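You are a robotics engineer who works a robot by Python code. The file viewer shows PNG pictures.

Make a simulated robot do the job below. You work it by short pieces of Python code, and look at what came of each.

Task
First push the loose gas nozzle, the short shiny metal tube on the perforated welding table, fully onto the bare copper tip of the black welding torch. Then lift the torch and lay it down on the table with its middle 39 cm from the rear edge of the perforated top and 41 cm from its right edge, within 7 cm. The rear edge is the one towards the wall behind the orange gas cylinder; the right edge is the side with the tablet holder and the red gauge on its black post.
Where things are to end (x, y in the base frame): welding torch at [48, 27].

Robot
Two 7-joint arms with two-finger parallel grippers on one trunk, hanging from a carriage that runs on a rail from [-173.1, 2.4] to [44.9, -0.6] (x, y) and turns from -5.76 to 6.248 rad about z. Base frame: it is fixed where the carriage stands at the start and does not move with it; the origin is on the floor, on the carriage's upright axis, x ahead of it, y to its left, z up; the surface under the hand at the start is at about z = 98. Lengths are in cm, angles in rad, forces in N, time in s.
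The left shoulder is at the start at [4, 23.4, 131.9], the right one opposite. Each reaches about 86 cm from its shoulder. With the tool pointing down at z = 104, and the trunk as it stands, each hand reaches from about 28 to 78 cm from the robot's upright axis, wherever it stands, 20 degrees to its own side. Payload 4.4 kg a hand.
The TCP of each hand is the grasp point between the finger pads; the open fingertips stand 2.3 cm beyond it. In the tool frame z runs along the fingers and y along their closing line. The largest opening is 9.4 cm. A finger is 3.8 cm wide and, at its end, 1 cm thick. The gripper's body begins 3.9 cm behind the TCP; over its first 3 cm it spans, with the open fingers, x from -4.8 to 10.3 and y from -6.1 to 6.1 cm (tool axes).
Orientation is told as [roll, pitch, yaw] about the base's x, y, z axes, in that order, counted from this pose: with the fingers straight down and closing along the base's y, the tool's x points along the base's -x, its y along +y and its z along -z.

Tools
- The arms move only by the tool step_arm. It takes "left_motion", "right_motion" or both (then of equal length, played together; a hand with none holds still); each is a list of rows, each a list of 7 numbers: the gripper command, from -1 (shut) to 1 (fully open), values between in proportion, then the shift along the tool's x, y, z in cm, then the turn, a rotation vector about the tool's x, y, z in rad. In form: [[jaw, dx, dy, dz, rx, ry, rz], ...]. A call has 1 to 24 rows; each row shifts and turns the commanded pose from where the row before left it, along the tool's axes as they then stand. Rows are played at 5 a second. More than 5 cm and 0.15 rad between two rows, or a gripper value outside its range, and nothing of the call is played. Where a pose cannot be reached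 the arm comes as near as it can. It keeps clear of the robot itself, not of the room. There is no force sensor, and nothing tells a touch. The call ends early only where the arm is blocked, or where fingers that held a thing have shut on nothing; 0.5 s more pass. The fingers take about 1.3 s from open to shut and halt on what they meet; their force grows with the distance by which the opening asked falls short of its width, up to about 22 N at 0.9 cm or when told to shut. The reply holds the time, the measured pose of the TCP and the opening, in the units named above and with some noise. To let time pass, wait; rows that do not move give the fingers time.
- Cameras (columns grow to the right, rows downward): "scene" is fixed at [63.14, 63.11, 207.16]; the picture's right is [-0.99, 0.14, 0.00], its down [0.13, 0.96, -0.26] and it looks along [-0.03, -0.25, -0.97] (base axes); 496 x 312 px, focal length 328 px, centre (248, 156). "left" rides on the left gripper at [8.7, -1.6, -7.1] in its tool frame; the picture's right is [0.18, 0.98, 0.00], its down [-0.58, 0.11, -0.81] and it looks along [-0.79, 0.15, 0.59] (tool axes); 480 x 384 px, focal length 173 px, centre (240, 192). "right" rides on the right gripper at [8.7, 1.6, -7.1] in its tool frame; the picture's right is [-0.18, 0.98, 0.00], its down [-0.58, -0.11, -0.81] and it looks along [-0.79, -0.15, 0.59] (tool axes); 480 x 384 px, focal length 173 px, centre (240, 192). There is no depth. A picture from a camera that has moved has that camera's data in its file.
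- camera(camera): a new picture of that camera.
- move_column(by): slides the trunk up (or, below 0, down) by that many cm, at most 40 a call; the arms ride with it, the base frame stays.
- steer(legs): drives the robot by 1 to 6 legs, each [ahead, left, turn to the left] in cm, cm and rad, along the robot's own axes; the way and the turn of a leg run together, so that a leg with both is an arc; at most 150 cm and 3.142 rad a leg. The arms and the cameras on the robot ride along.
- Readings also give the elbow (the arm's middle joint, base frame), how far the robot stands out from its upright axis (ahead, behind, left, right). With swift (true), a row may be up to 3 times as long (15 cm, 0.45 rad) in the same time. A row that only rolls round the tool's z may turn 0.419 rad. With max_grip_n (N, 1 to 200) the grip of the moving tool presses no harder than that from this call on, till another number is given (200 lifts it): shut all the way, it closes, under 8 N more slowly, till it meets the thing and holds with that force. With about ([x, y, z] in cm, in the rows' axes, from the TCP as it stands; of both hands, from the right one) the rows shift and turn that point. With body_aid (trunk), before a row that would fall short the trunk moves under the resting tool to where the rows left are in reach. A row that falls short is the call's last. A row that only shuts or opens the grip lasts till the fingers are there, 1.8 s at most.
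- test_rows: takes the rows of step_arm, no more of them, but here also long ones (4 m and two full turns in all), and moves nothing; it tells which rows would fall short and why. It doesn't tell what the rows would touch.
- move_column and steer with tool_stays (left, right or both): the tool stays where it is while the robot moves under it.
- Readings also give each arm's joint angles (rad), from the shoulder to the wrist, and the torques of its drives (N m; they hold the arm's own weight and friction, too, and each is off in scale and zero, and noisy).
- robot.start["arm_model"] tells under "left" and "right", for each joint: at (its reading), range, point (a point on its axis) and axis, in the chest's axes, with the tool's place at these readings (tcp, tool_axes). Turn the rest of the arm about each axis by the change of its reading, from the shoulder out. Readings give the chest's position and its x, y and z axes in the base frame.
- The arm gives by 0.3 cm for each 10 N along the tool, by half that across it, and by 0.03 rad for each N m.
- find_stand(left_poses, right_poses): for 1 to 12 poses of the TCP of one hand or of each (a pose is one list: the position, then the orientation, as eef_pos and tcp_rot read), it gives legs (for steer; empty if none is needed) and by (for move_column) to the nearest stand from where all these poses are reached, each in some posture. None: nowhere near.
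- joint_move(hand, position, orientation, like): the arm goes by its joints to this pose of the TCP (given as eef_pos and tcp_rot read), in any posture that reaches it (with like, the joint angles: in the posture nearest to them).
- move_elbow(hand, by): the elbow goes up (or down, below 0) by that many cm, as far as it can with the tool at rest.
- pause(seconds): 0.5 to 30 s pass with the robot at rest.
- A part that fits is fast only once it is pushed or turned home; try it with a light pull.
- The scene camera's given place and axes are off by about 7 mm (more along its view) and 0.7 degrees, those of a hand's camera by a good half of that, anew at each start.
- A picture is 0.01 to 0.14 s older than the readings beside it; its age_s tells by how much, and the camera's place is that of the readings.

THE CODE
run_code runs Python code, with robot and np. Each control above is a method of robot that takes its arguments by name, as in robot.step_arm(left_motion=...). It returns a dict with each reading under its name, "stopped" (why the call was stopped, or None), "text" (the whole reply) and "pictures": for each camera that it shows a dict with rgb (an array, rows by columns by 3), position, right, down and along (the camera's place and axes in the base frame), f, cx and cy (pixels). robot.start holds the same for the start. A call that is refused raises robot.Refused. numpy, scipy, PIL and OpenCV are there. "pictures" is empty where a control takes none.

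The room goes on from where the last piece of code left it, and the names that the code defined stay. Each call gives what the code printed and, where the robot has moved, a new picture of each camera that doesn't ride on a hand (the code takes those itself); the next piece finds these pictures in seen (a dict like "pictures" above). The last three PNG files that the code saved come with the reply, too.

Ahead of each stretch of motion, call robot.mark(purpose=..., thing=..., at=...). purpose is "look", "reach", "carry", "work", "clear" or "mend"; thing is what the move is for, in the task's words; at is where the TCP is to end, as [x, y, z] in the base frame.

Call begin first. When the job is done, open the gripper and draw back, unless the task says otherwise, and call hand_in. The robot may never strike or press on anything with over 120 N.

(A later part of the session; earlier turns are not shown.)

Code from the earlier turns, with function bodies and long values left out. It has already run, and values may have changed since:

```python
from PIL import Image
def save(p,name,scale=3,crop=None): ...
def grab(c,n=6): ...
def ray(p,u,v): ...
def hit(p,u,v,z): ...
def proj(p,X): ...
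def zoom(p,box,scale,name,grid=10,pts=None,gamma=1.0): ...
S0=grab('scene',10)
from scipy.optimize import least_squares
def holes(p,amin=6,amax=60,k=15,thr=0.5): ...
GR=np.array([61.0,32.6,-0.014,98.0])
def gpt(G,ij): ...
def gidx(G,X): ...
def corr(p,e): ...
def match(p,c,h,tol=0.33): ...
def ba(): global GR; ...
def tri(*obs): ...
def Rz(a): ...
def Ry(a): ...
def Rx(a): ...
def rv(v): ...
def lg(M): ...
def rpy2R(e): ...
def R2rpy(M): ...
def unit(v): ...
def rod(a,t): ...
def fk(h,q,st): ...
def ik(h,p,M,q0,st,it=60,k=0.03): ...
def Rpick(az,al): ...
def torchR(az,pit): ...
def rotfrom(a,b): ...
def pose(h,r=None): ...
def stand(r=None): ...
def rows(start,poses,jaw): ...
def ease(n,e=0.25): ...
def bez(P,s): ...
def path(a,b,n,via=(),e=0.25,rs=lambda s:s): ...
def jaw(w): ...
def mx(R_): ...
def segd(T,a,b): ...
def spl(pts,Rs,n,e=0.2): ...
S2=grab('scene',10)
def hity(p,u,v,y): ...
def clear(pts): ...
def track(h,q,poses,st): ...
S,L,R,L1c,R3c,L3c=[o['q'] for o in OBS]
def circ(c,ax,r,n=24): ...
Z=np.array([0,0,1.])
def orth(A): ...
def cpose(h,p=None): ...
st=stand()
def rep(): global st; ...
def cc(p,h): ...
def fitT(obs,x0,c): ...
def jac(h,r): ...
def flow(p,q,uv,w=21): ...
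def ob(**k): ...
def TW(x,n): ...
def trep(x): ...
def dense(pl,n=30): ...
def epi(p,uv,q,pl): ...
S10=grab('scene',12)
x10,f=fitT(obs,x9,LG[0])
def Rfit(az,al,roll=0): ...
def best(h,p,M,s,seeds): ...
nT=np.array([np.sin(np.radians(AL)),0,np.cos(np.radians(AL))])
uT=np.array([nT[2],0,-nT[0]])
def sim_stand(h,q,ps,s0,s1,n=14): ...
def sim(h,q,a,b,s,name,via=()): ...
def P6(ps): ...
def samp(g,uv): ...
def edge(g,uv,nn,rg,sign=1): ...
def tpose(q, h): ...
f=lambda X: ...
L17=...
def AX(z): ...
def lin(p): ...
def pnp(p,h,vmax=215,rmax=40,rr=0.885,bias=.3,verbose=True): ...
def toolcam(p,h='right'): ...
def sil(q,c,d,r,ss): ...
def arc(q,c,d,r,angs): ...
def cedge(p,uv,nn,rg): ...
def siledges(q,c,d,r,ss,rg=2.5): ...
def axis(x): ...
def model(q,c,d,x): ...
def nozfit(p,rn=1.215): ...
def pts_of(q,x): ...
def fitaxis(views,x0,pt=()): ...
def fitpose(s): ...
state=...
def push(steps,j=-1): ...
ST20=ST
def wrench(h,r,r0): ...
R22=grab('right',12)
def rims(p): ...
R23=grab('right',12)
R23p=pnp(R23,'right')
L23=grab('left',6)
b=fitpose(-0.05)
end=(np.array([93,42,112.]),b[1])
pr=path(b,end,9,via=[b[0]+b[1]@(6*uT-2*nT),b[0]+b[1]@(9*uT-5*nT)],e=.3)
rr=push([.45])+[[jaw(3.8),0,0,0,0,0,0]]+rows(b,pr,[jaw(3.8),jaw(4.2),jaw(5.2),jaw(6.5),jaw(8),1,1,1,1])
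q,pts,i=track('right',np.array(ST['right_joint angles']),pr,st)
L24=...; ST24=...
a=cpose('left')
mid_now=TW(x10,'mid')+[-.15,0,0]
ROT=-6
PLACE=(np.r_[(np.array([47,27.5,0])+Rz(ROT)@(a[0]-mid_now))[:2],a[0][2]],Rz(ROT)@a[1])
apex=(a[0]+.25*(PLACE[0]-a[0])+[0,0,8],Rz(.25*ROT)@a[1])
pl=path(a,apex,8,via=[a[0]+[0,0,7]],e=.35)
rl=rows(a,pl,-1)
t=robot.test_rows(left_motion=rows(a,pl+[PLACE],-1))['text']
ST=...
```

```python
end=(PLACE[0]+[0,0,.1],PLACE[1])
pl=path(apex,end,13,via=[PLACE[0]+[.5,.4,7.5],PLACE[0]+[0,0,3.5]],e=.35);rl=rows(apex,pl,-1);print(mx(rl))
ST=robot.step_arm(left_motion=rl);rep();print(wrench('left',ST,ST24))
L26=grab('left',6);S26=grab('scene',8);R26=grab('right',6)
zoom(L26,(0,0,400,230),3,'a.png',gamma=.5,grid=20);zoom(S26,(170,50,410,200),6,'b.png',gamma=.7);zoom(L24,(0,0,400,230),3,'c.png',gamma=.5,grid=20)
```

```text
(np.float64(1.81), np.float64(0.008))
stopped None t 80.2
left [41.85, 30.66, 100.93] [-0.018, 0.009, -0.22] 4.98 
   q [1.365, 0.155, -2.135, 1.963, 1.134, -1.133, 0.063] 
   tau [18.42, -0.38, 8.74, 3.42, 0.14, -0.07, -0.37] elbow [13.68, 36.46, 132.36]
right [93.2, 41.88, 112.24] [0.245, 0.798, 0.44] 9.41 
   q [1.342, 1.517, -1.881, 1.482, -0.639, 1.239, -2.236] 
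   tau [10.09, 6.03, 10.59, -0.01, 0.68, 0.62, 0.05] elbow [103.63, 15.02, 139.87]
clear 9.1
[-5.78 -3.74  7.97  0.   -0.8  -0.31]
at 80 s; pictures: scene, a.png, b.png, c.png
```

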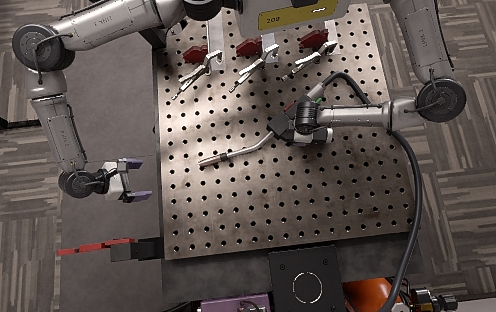

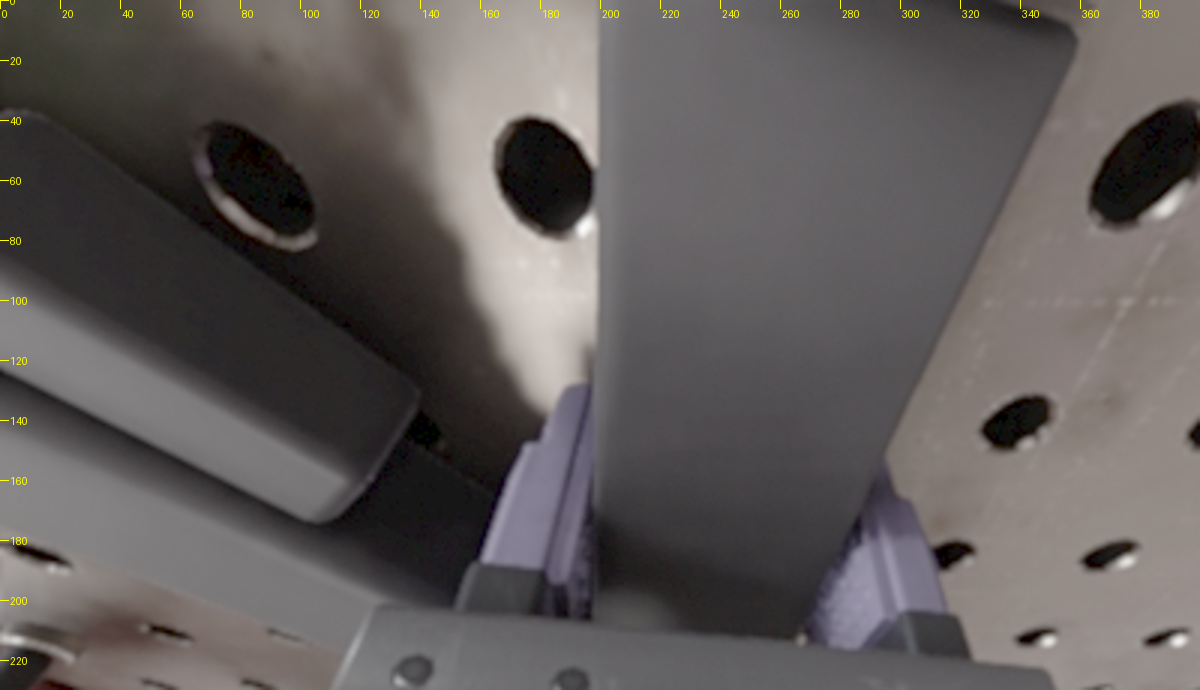

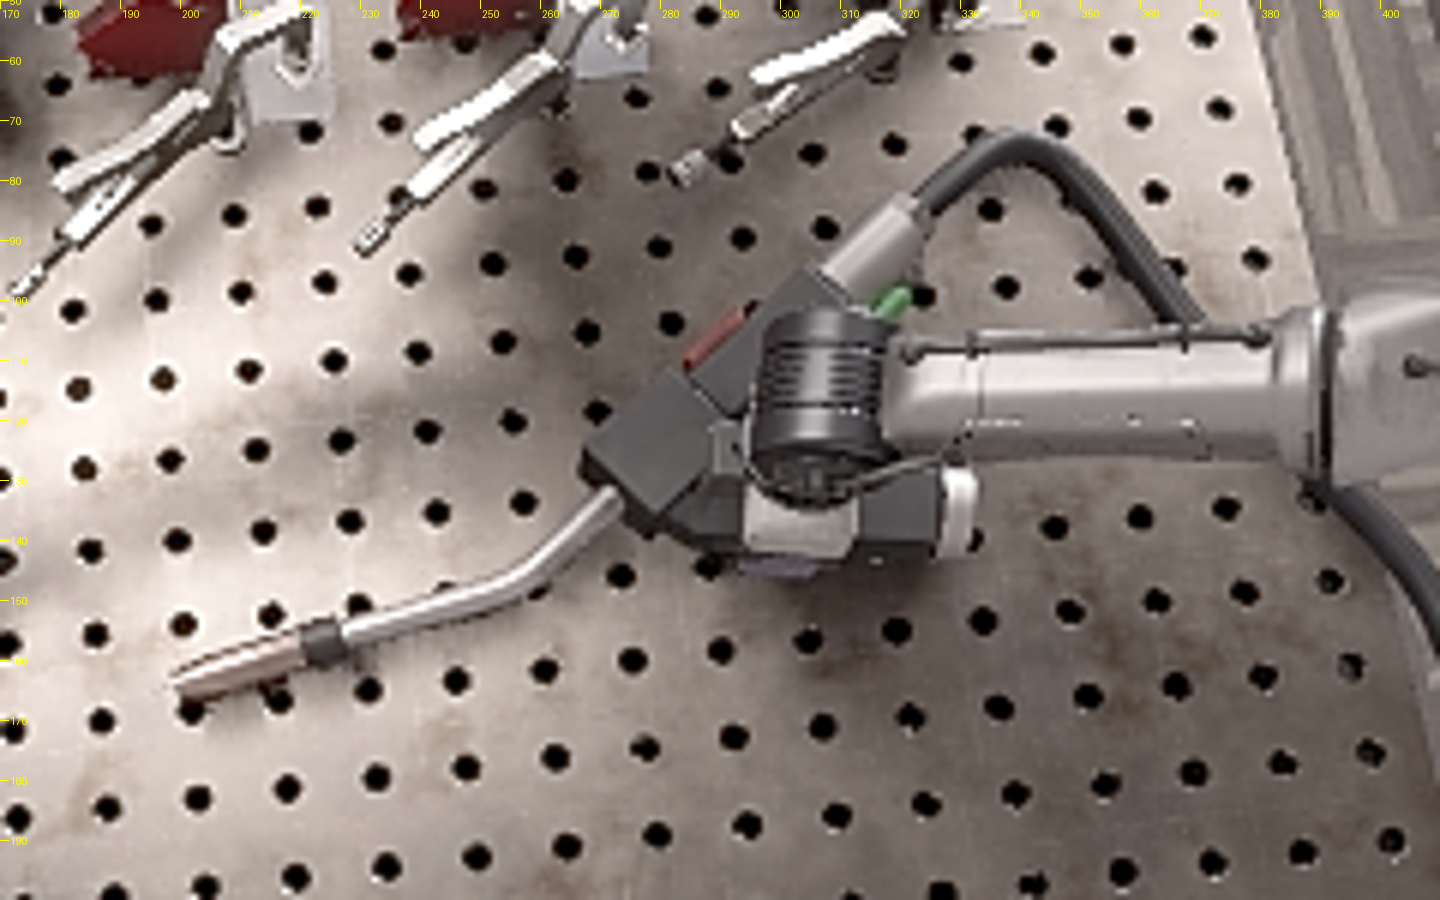

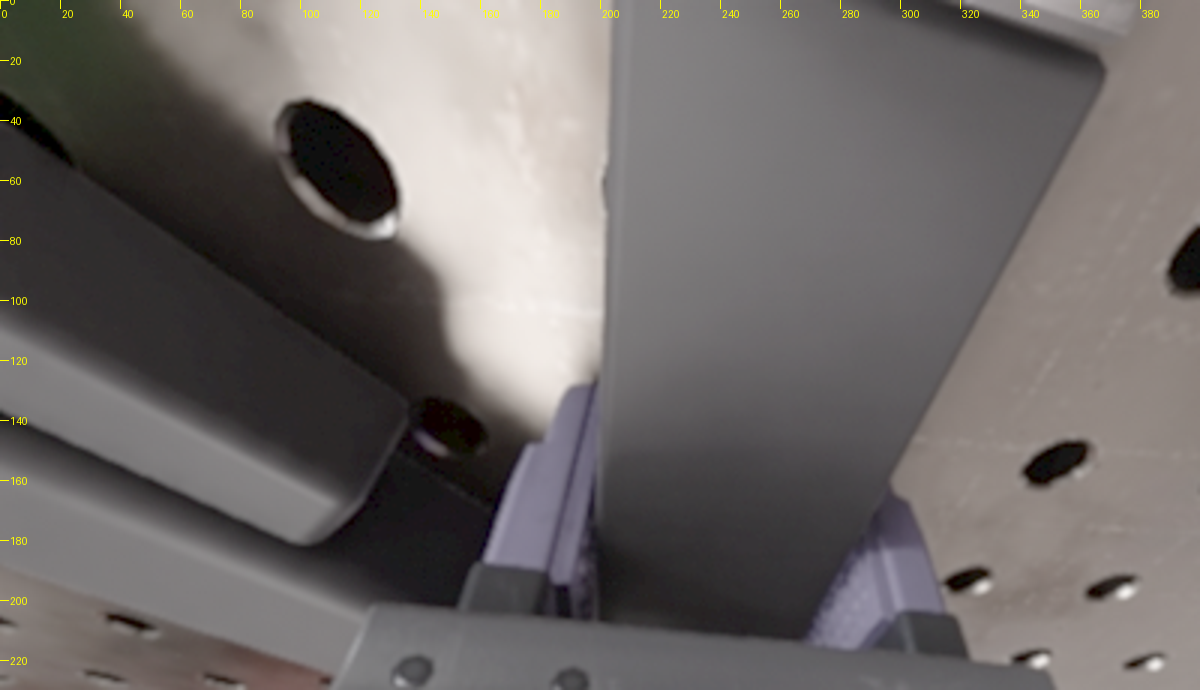

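```python
UP=PLACE[0]+[-3,5,16]
robot.mark(purpose='clear',thing='welding torch',at=[float(v) for v in UP])
ST=robot.step_arm(left_motion=[[jaw(6.4),0,0,0,0,0,0]]);rep();print(wrench('left',ST,ST24))
L27=grab('left',6);S27=grab('scene',8)
zoom(L27,(0,0,400,230),3,'a.png',gamma=.5,grid=20);zoom(S27,(170,50,410,200),6,'b.png',gamma=.7)
```

```text
stopped None t 81.0
left [41.64, 30.59, 100.57] [0.002, 0.001, -0.236] 6.39 
   q [1.36, 0.159, -2.143, 1.969, 1.101, -1.124, 0.063] 
   tau [16.34, -0.29, 6.83, 2.89, -0.1, 0.08, 0.11] elbow [13.46, 36.33, 132.29]
right [93.15, 41.92, 112.21] [0.246, 0.798, 0.44] 9.41 
   q [1.342, 1.517, -1.881, 1.482, -0.639, 1.239, -2.236] 
   tau [10.29, 6.59, 10.51, 0.03, 0.81, 0.54, 0.0] elbow [103.86, 14.87, 139.53]
clear 8.9
[-5.58 -6.36  0.93  0.84 -1.02  0.15]
at 81 s; pictures: scene, a.png, b.png
```

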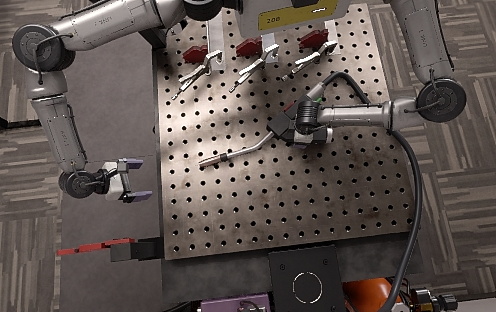

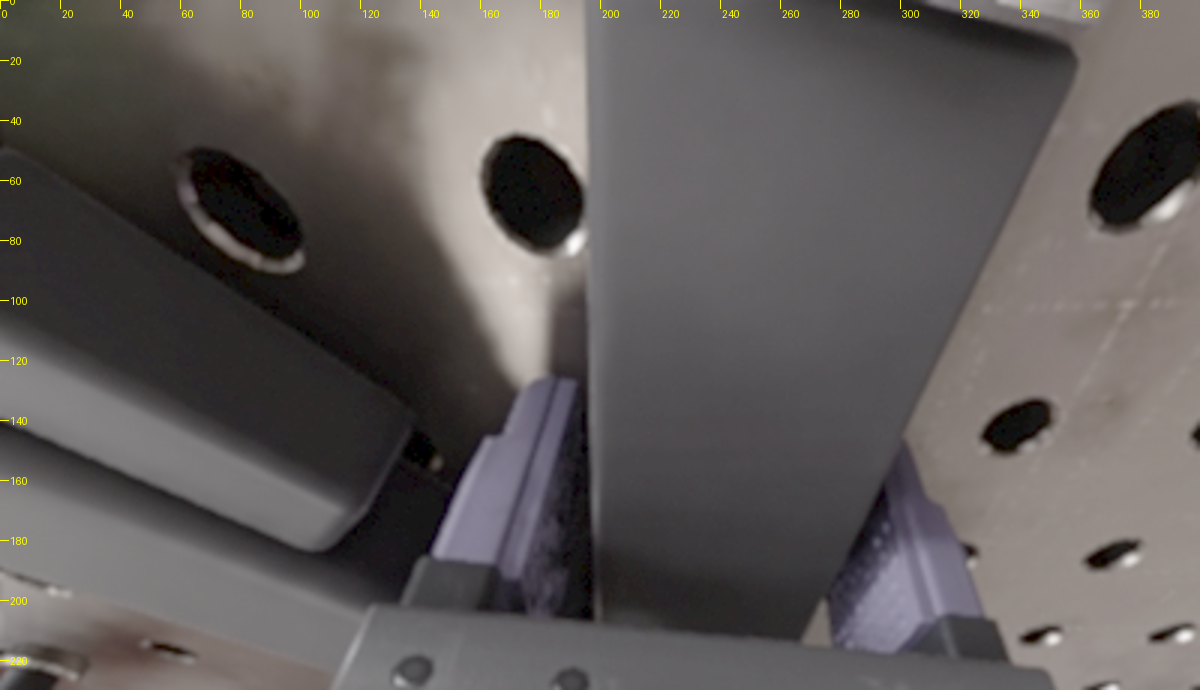

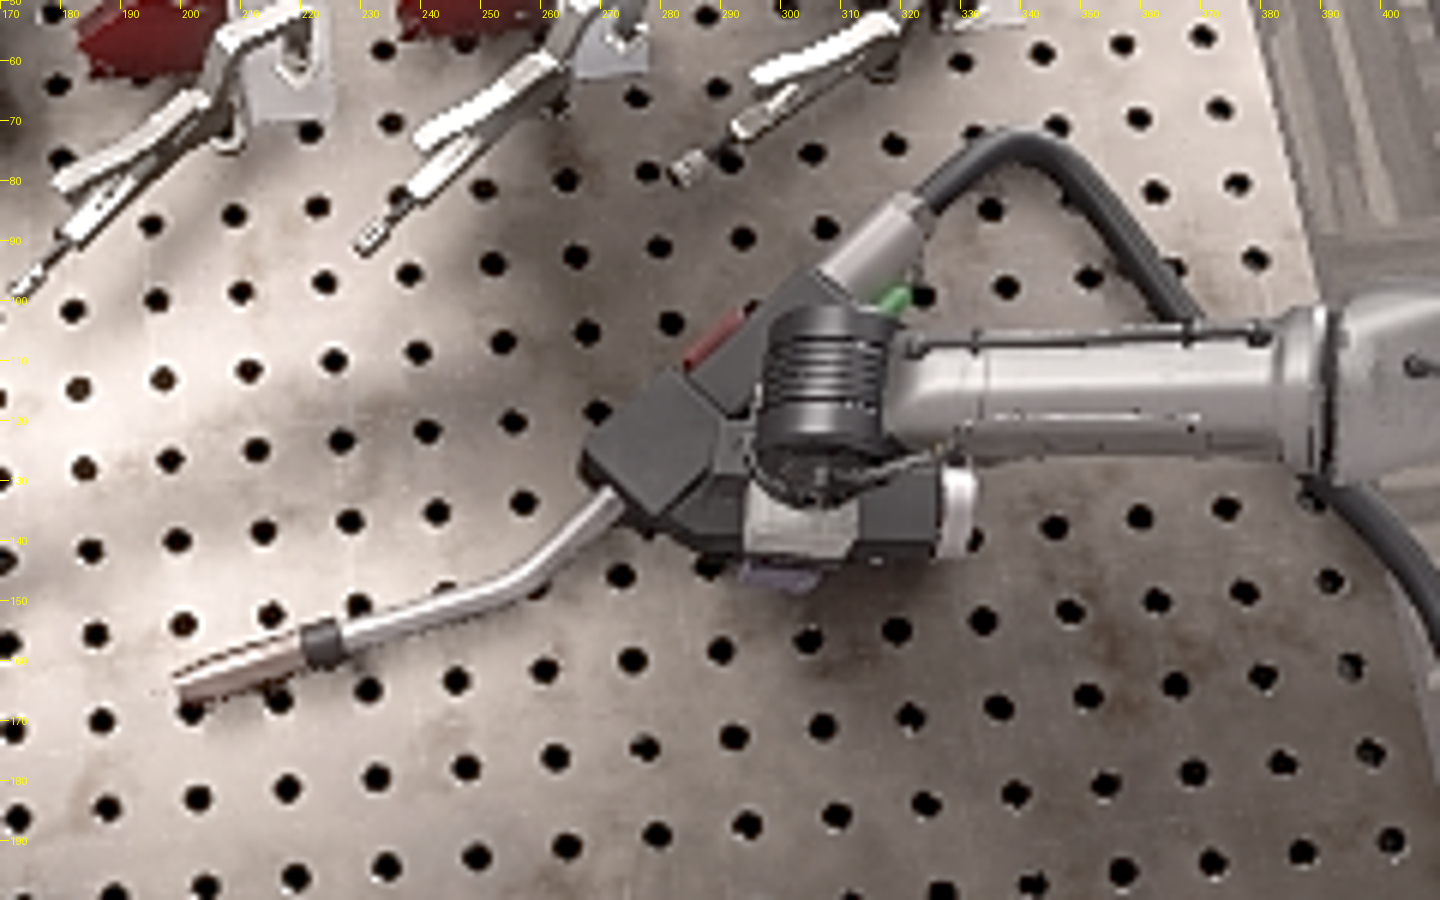

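```python
a=cpose('left');UP=np.array([38,42,116.])
pl=path(a,(UP,a[1]),10,via=[a[0]+[0,0,9],a[0]+[0,0,14]],e=.3);rl=rows(a,pl,[jaw(6.4)]*3+[jaw(7.2),jaw(8.3)]+[1]*5);print(mx(rl),[(p-a[0]).round(1).tolist() for p,_ in pl[:3]])
t=robot.test_rows(left_motion=rl)['text'];print(t)
if 'every row' in t:
    robot.mark(purpose='clear',thing='welding torch',at=[float(v) for v in UP])
    ST=robot.step_arm(left_motion=rl);rep()
    S28=grab('scene',12);L28=grab('left',8);R28=grab('right',8)
    save(S28,'a.png',3);zoom(S28,(180,60,350,180),8,'b.png',gamma=.7,pts=proj(S,np.r_[circ(np.array([48,27,101.]),Z,7,40),[[48,27,101.]]]));save(R28,'c.png',2.5)
    print(flow(S27,S28,[(223,157),(322,85),(199,164)],9))
```

```text
(np.float64(3.12), np.float64(0.0)) [[-0.0, 0.0, 1.1], [-0.0, 0.0, 3.1], [-0.1, 0.2, 5.9]]
every row is in reach
stopped None t 83.5
left [37.91, 41.86, 115.97] [0.004, 0.0, -0.236] 9.35 
   q [1.646, 0.321, -1.937, 1.918, 1.518, -1.223, -0.325] 
   tau [19.32, 0.35, 8.55, -0.12, -0.2, 0.13, 0.11] elbow [7.86, 36.1, 143.41]
right [93.16, 41.91, 112.24] [0.246, 0.798, 0.44] 9.41 
   q [1.342, 1.517, -1.881, 1.482, -0.639, 1.239, -2.238] 
   tau [9.48, 6.52, 10.27, -0.39, 0.73, 0.56, 0.0] elbow [103.8, 14.79, 139.83]
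clear 8.9
[[ 0.01 -0.02]
 [-0.03  0.01]
 [-0.   -0.  ]]
at 83 s; pictures: scene, a.png, b.png, c.png
```

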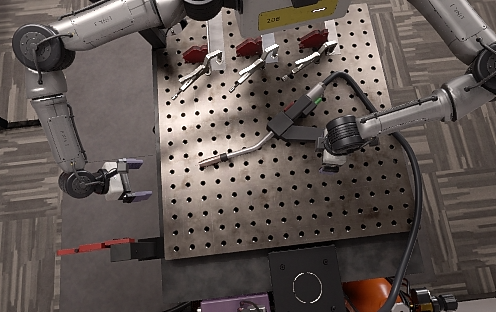

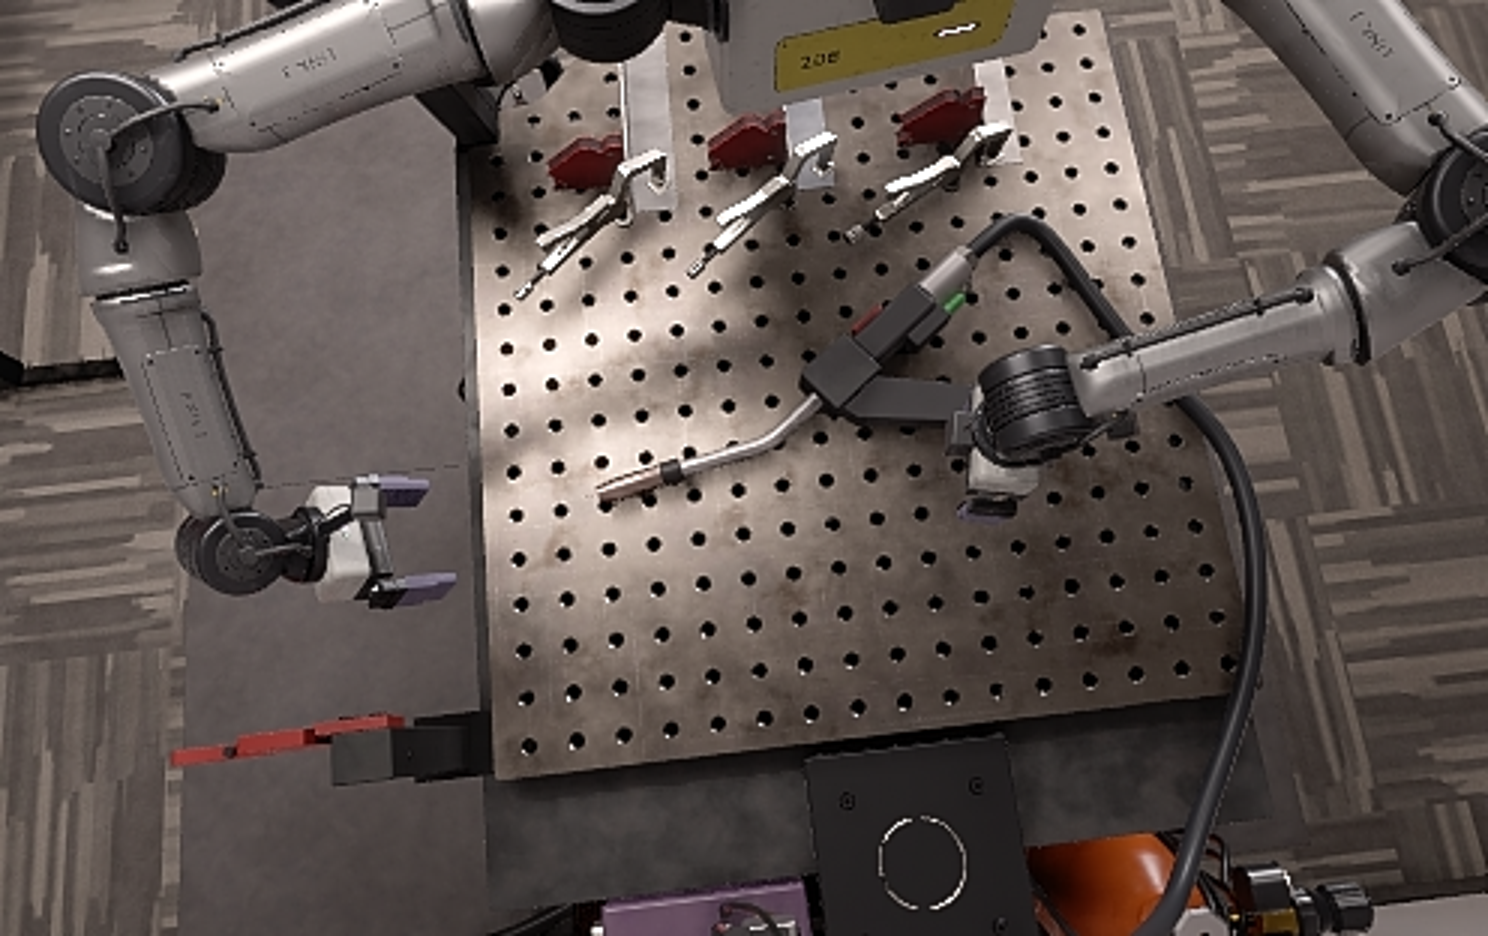

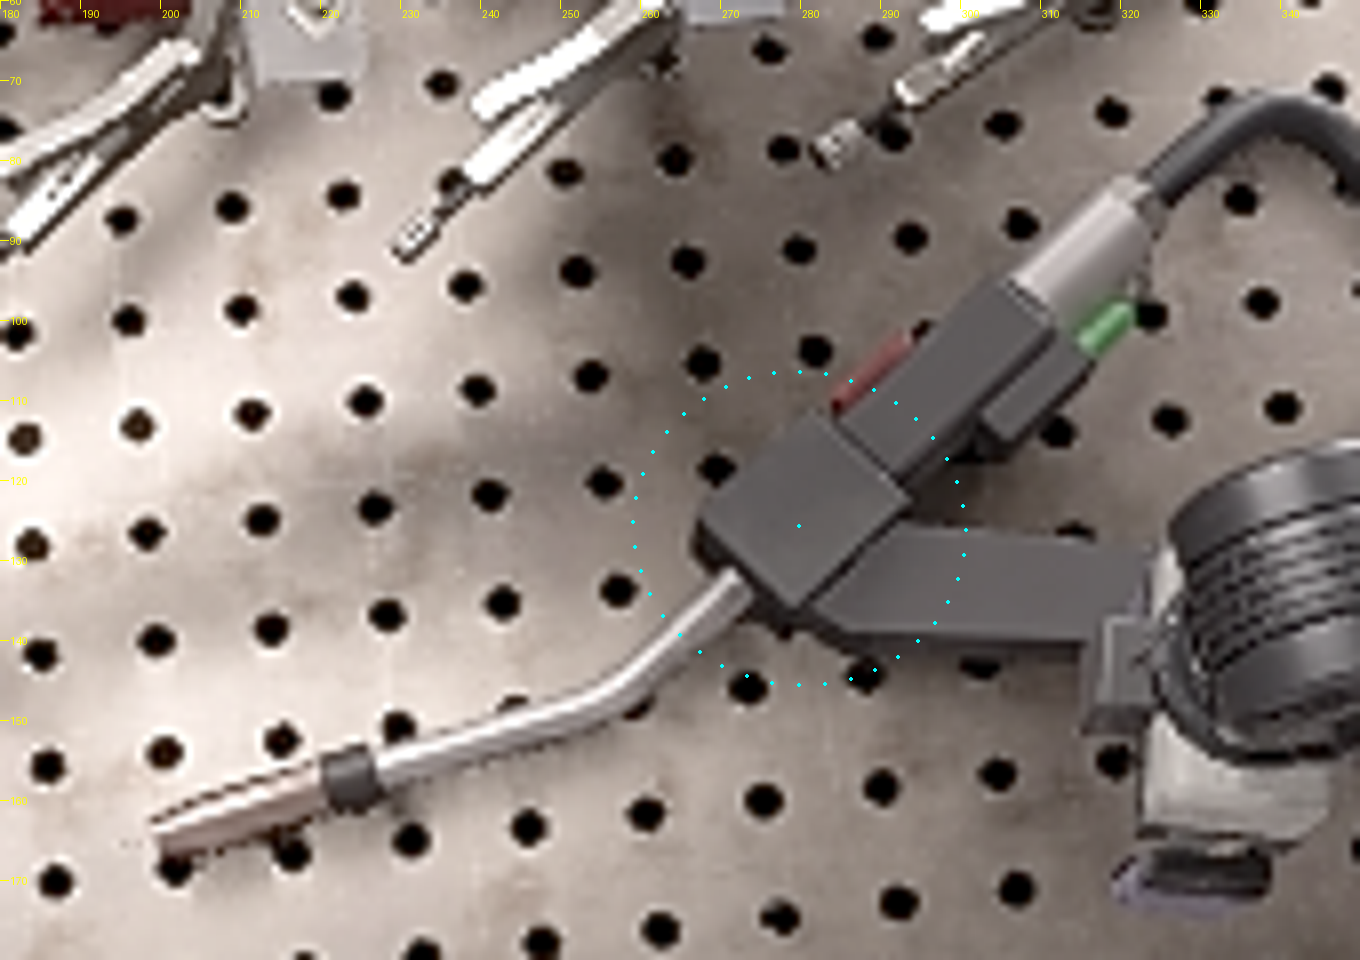

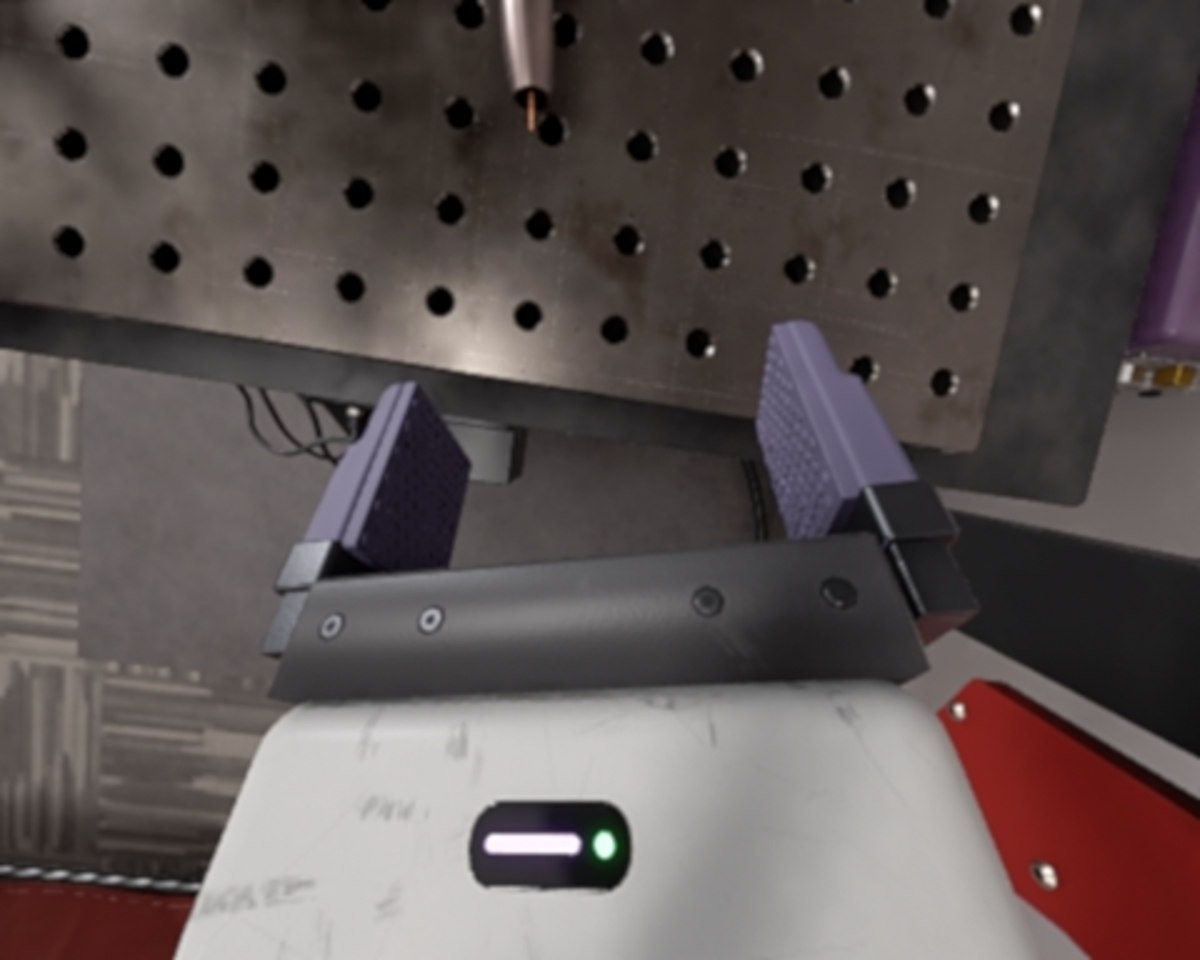

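```python
obs=[(S,ob(col=(220.3,158),bend=(255.8,146.8),A=(281.8,111.3),B=(294,122),C=(279,136),D=(267.3,124.3),tail=(322.8,85.5)))]
def res(y):
    x=np.r_[y[:2],0,0,0,y[2]];return np.concatenate([proj(S,TW(x,X))-uv for X,uv in obs[0][1]])
s=least_squares(res,[-13,-13,-.45]);xf=np.r_[s.x[:2],0,0,0,s.x[2]];m=TW(xf,'mid');print('middle',m,'res',np.abs(s.fun).max().round(1))
c1,c2,c3=[hit(S,*u,GR[3])[:2] for u in [(165,260),(420,229),(158.6,120)]]
dl=lambda p,a,b:abs((b-a)[0]*(p-a)[1]-(b-a)[1]*(p-a)[0])/np.linalg.norm(b-a)
print('rear',dl(m[:2],c1,c2).round(1),'right',dl(m[:2],c1,c3).round(1))
print('collar to nozzle end',np.linalg.norm(hit(S,220.3,158,100.55)-hit(S,199.3,164.3,100.55)).round(2))
print('tablet',flow(S0,S10,[(116,32),(146,22),(130,5),(157,6)],9),'others',flow(S0,S28,[(173,98),(231,90),(284,78),(190,55),(245,48),(305,40),(130,243)],9))
zoom(L28,(150,130,290,225),9,'a.png',gamma=.7);zoom(S28,(190,145,240,175),22,'b.png')
```

```text
middle [ 46.96  27.49 100.4 ] res 1.0
rear 38.4 right 42.5
collar to nozzle end 7.19
tablet [[ 0.01 -0.02]
 [-0.07  0.14]
 [-1.27  0.15]
 [-1.62  0.44]] others [[-0.01 -0.  ]
 [-0.02 -0.16]
 [ 0.01  0.02]
 [ 0.02  0.01]
 [-0.01 -0.04]
 [-0.08 -0.04]
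 [-0.21 -0.24]]
at 83 s; pictures: a.png, b.png
```

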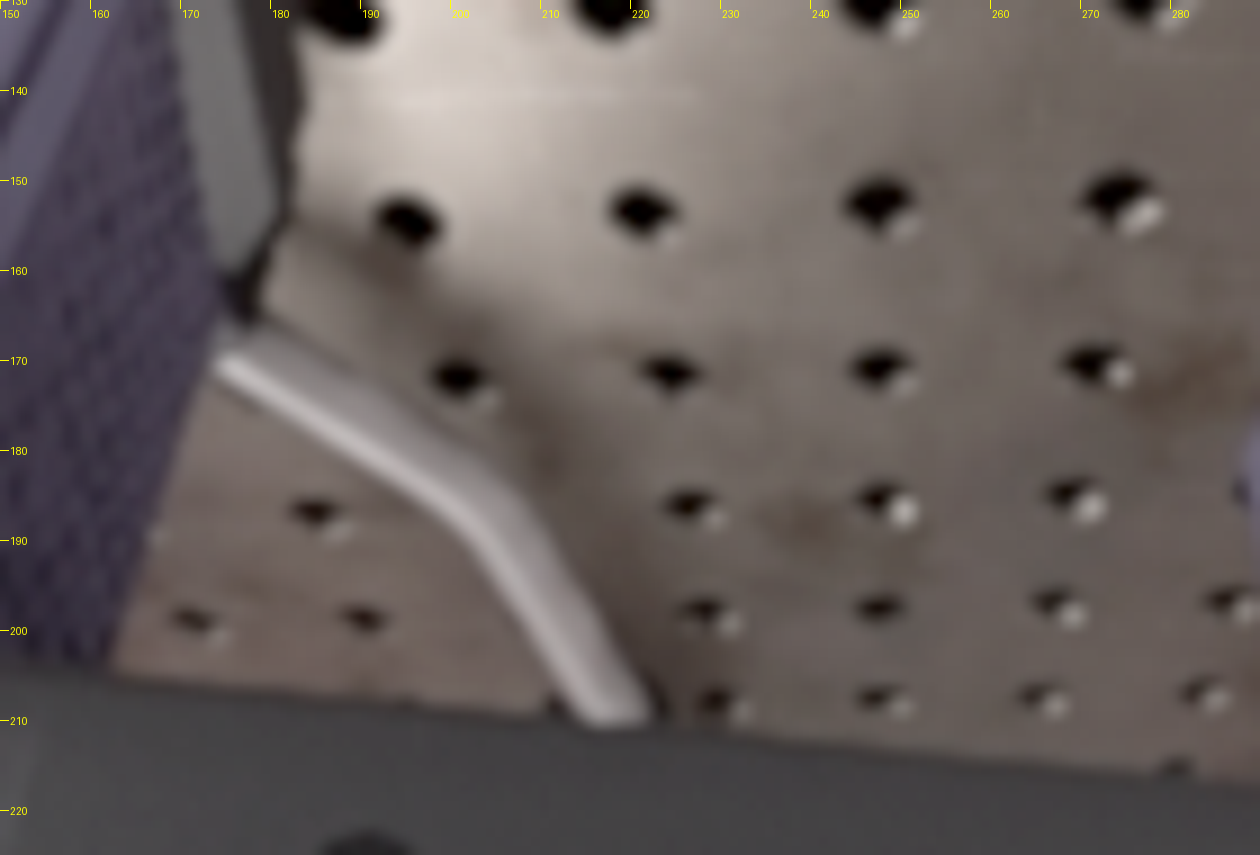

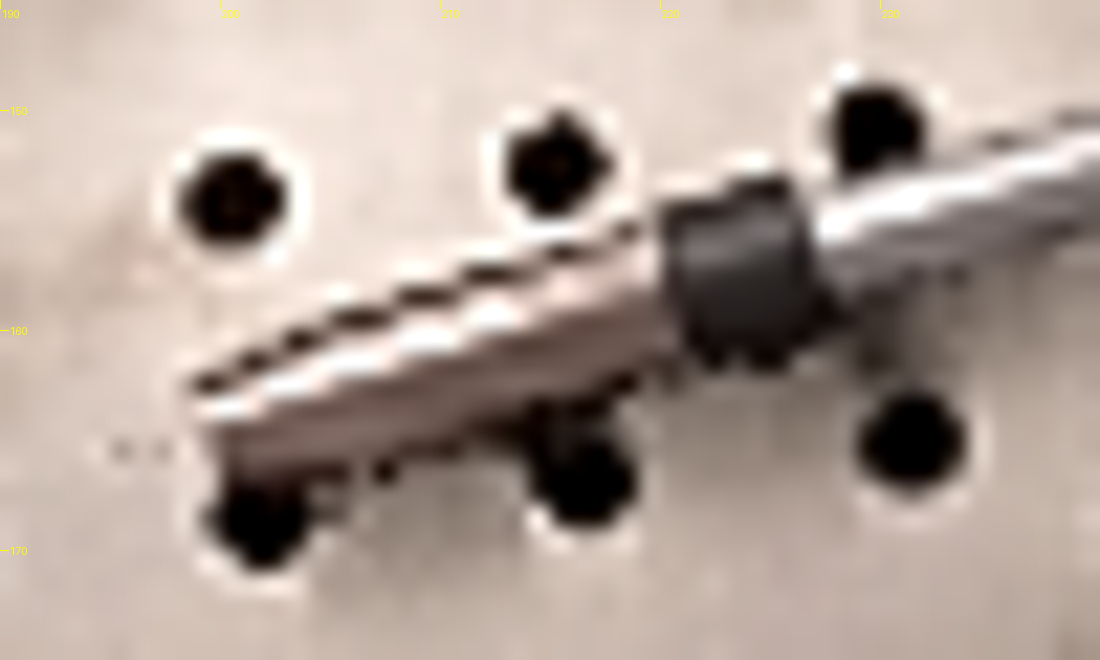

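```python
A=np.concatenate([(255*(p['rgb'][0:40,80:180]/255.)**.45).astype(np.uint8) for p in [S0,S2,S10]],0)
Image.fromarray(A).resize((A.shape[1]*10,A.shape[0]*10),Image.BICUBIC).save('a.png')
```

```text
at 83 s; pictures: a.png
```

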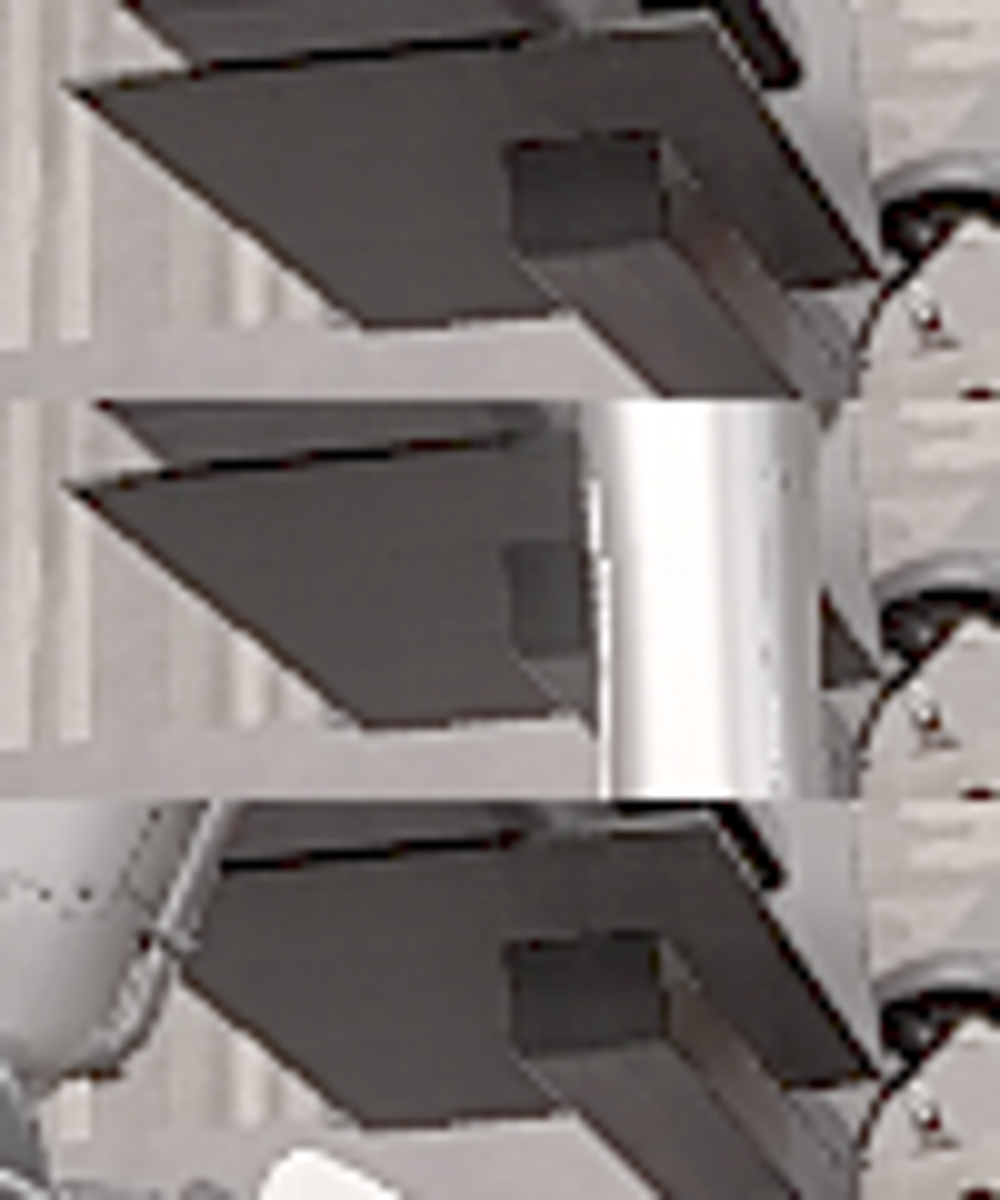

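Request:
hand_in()

```text
Handed in.
```

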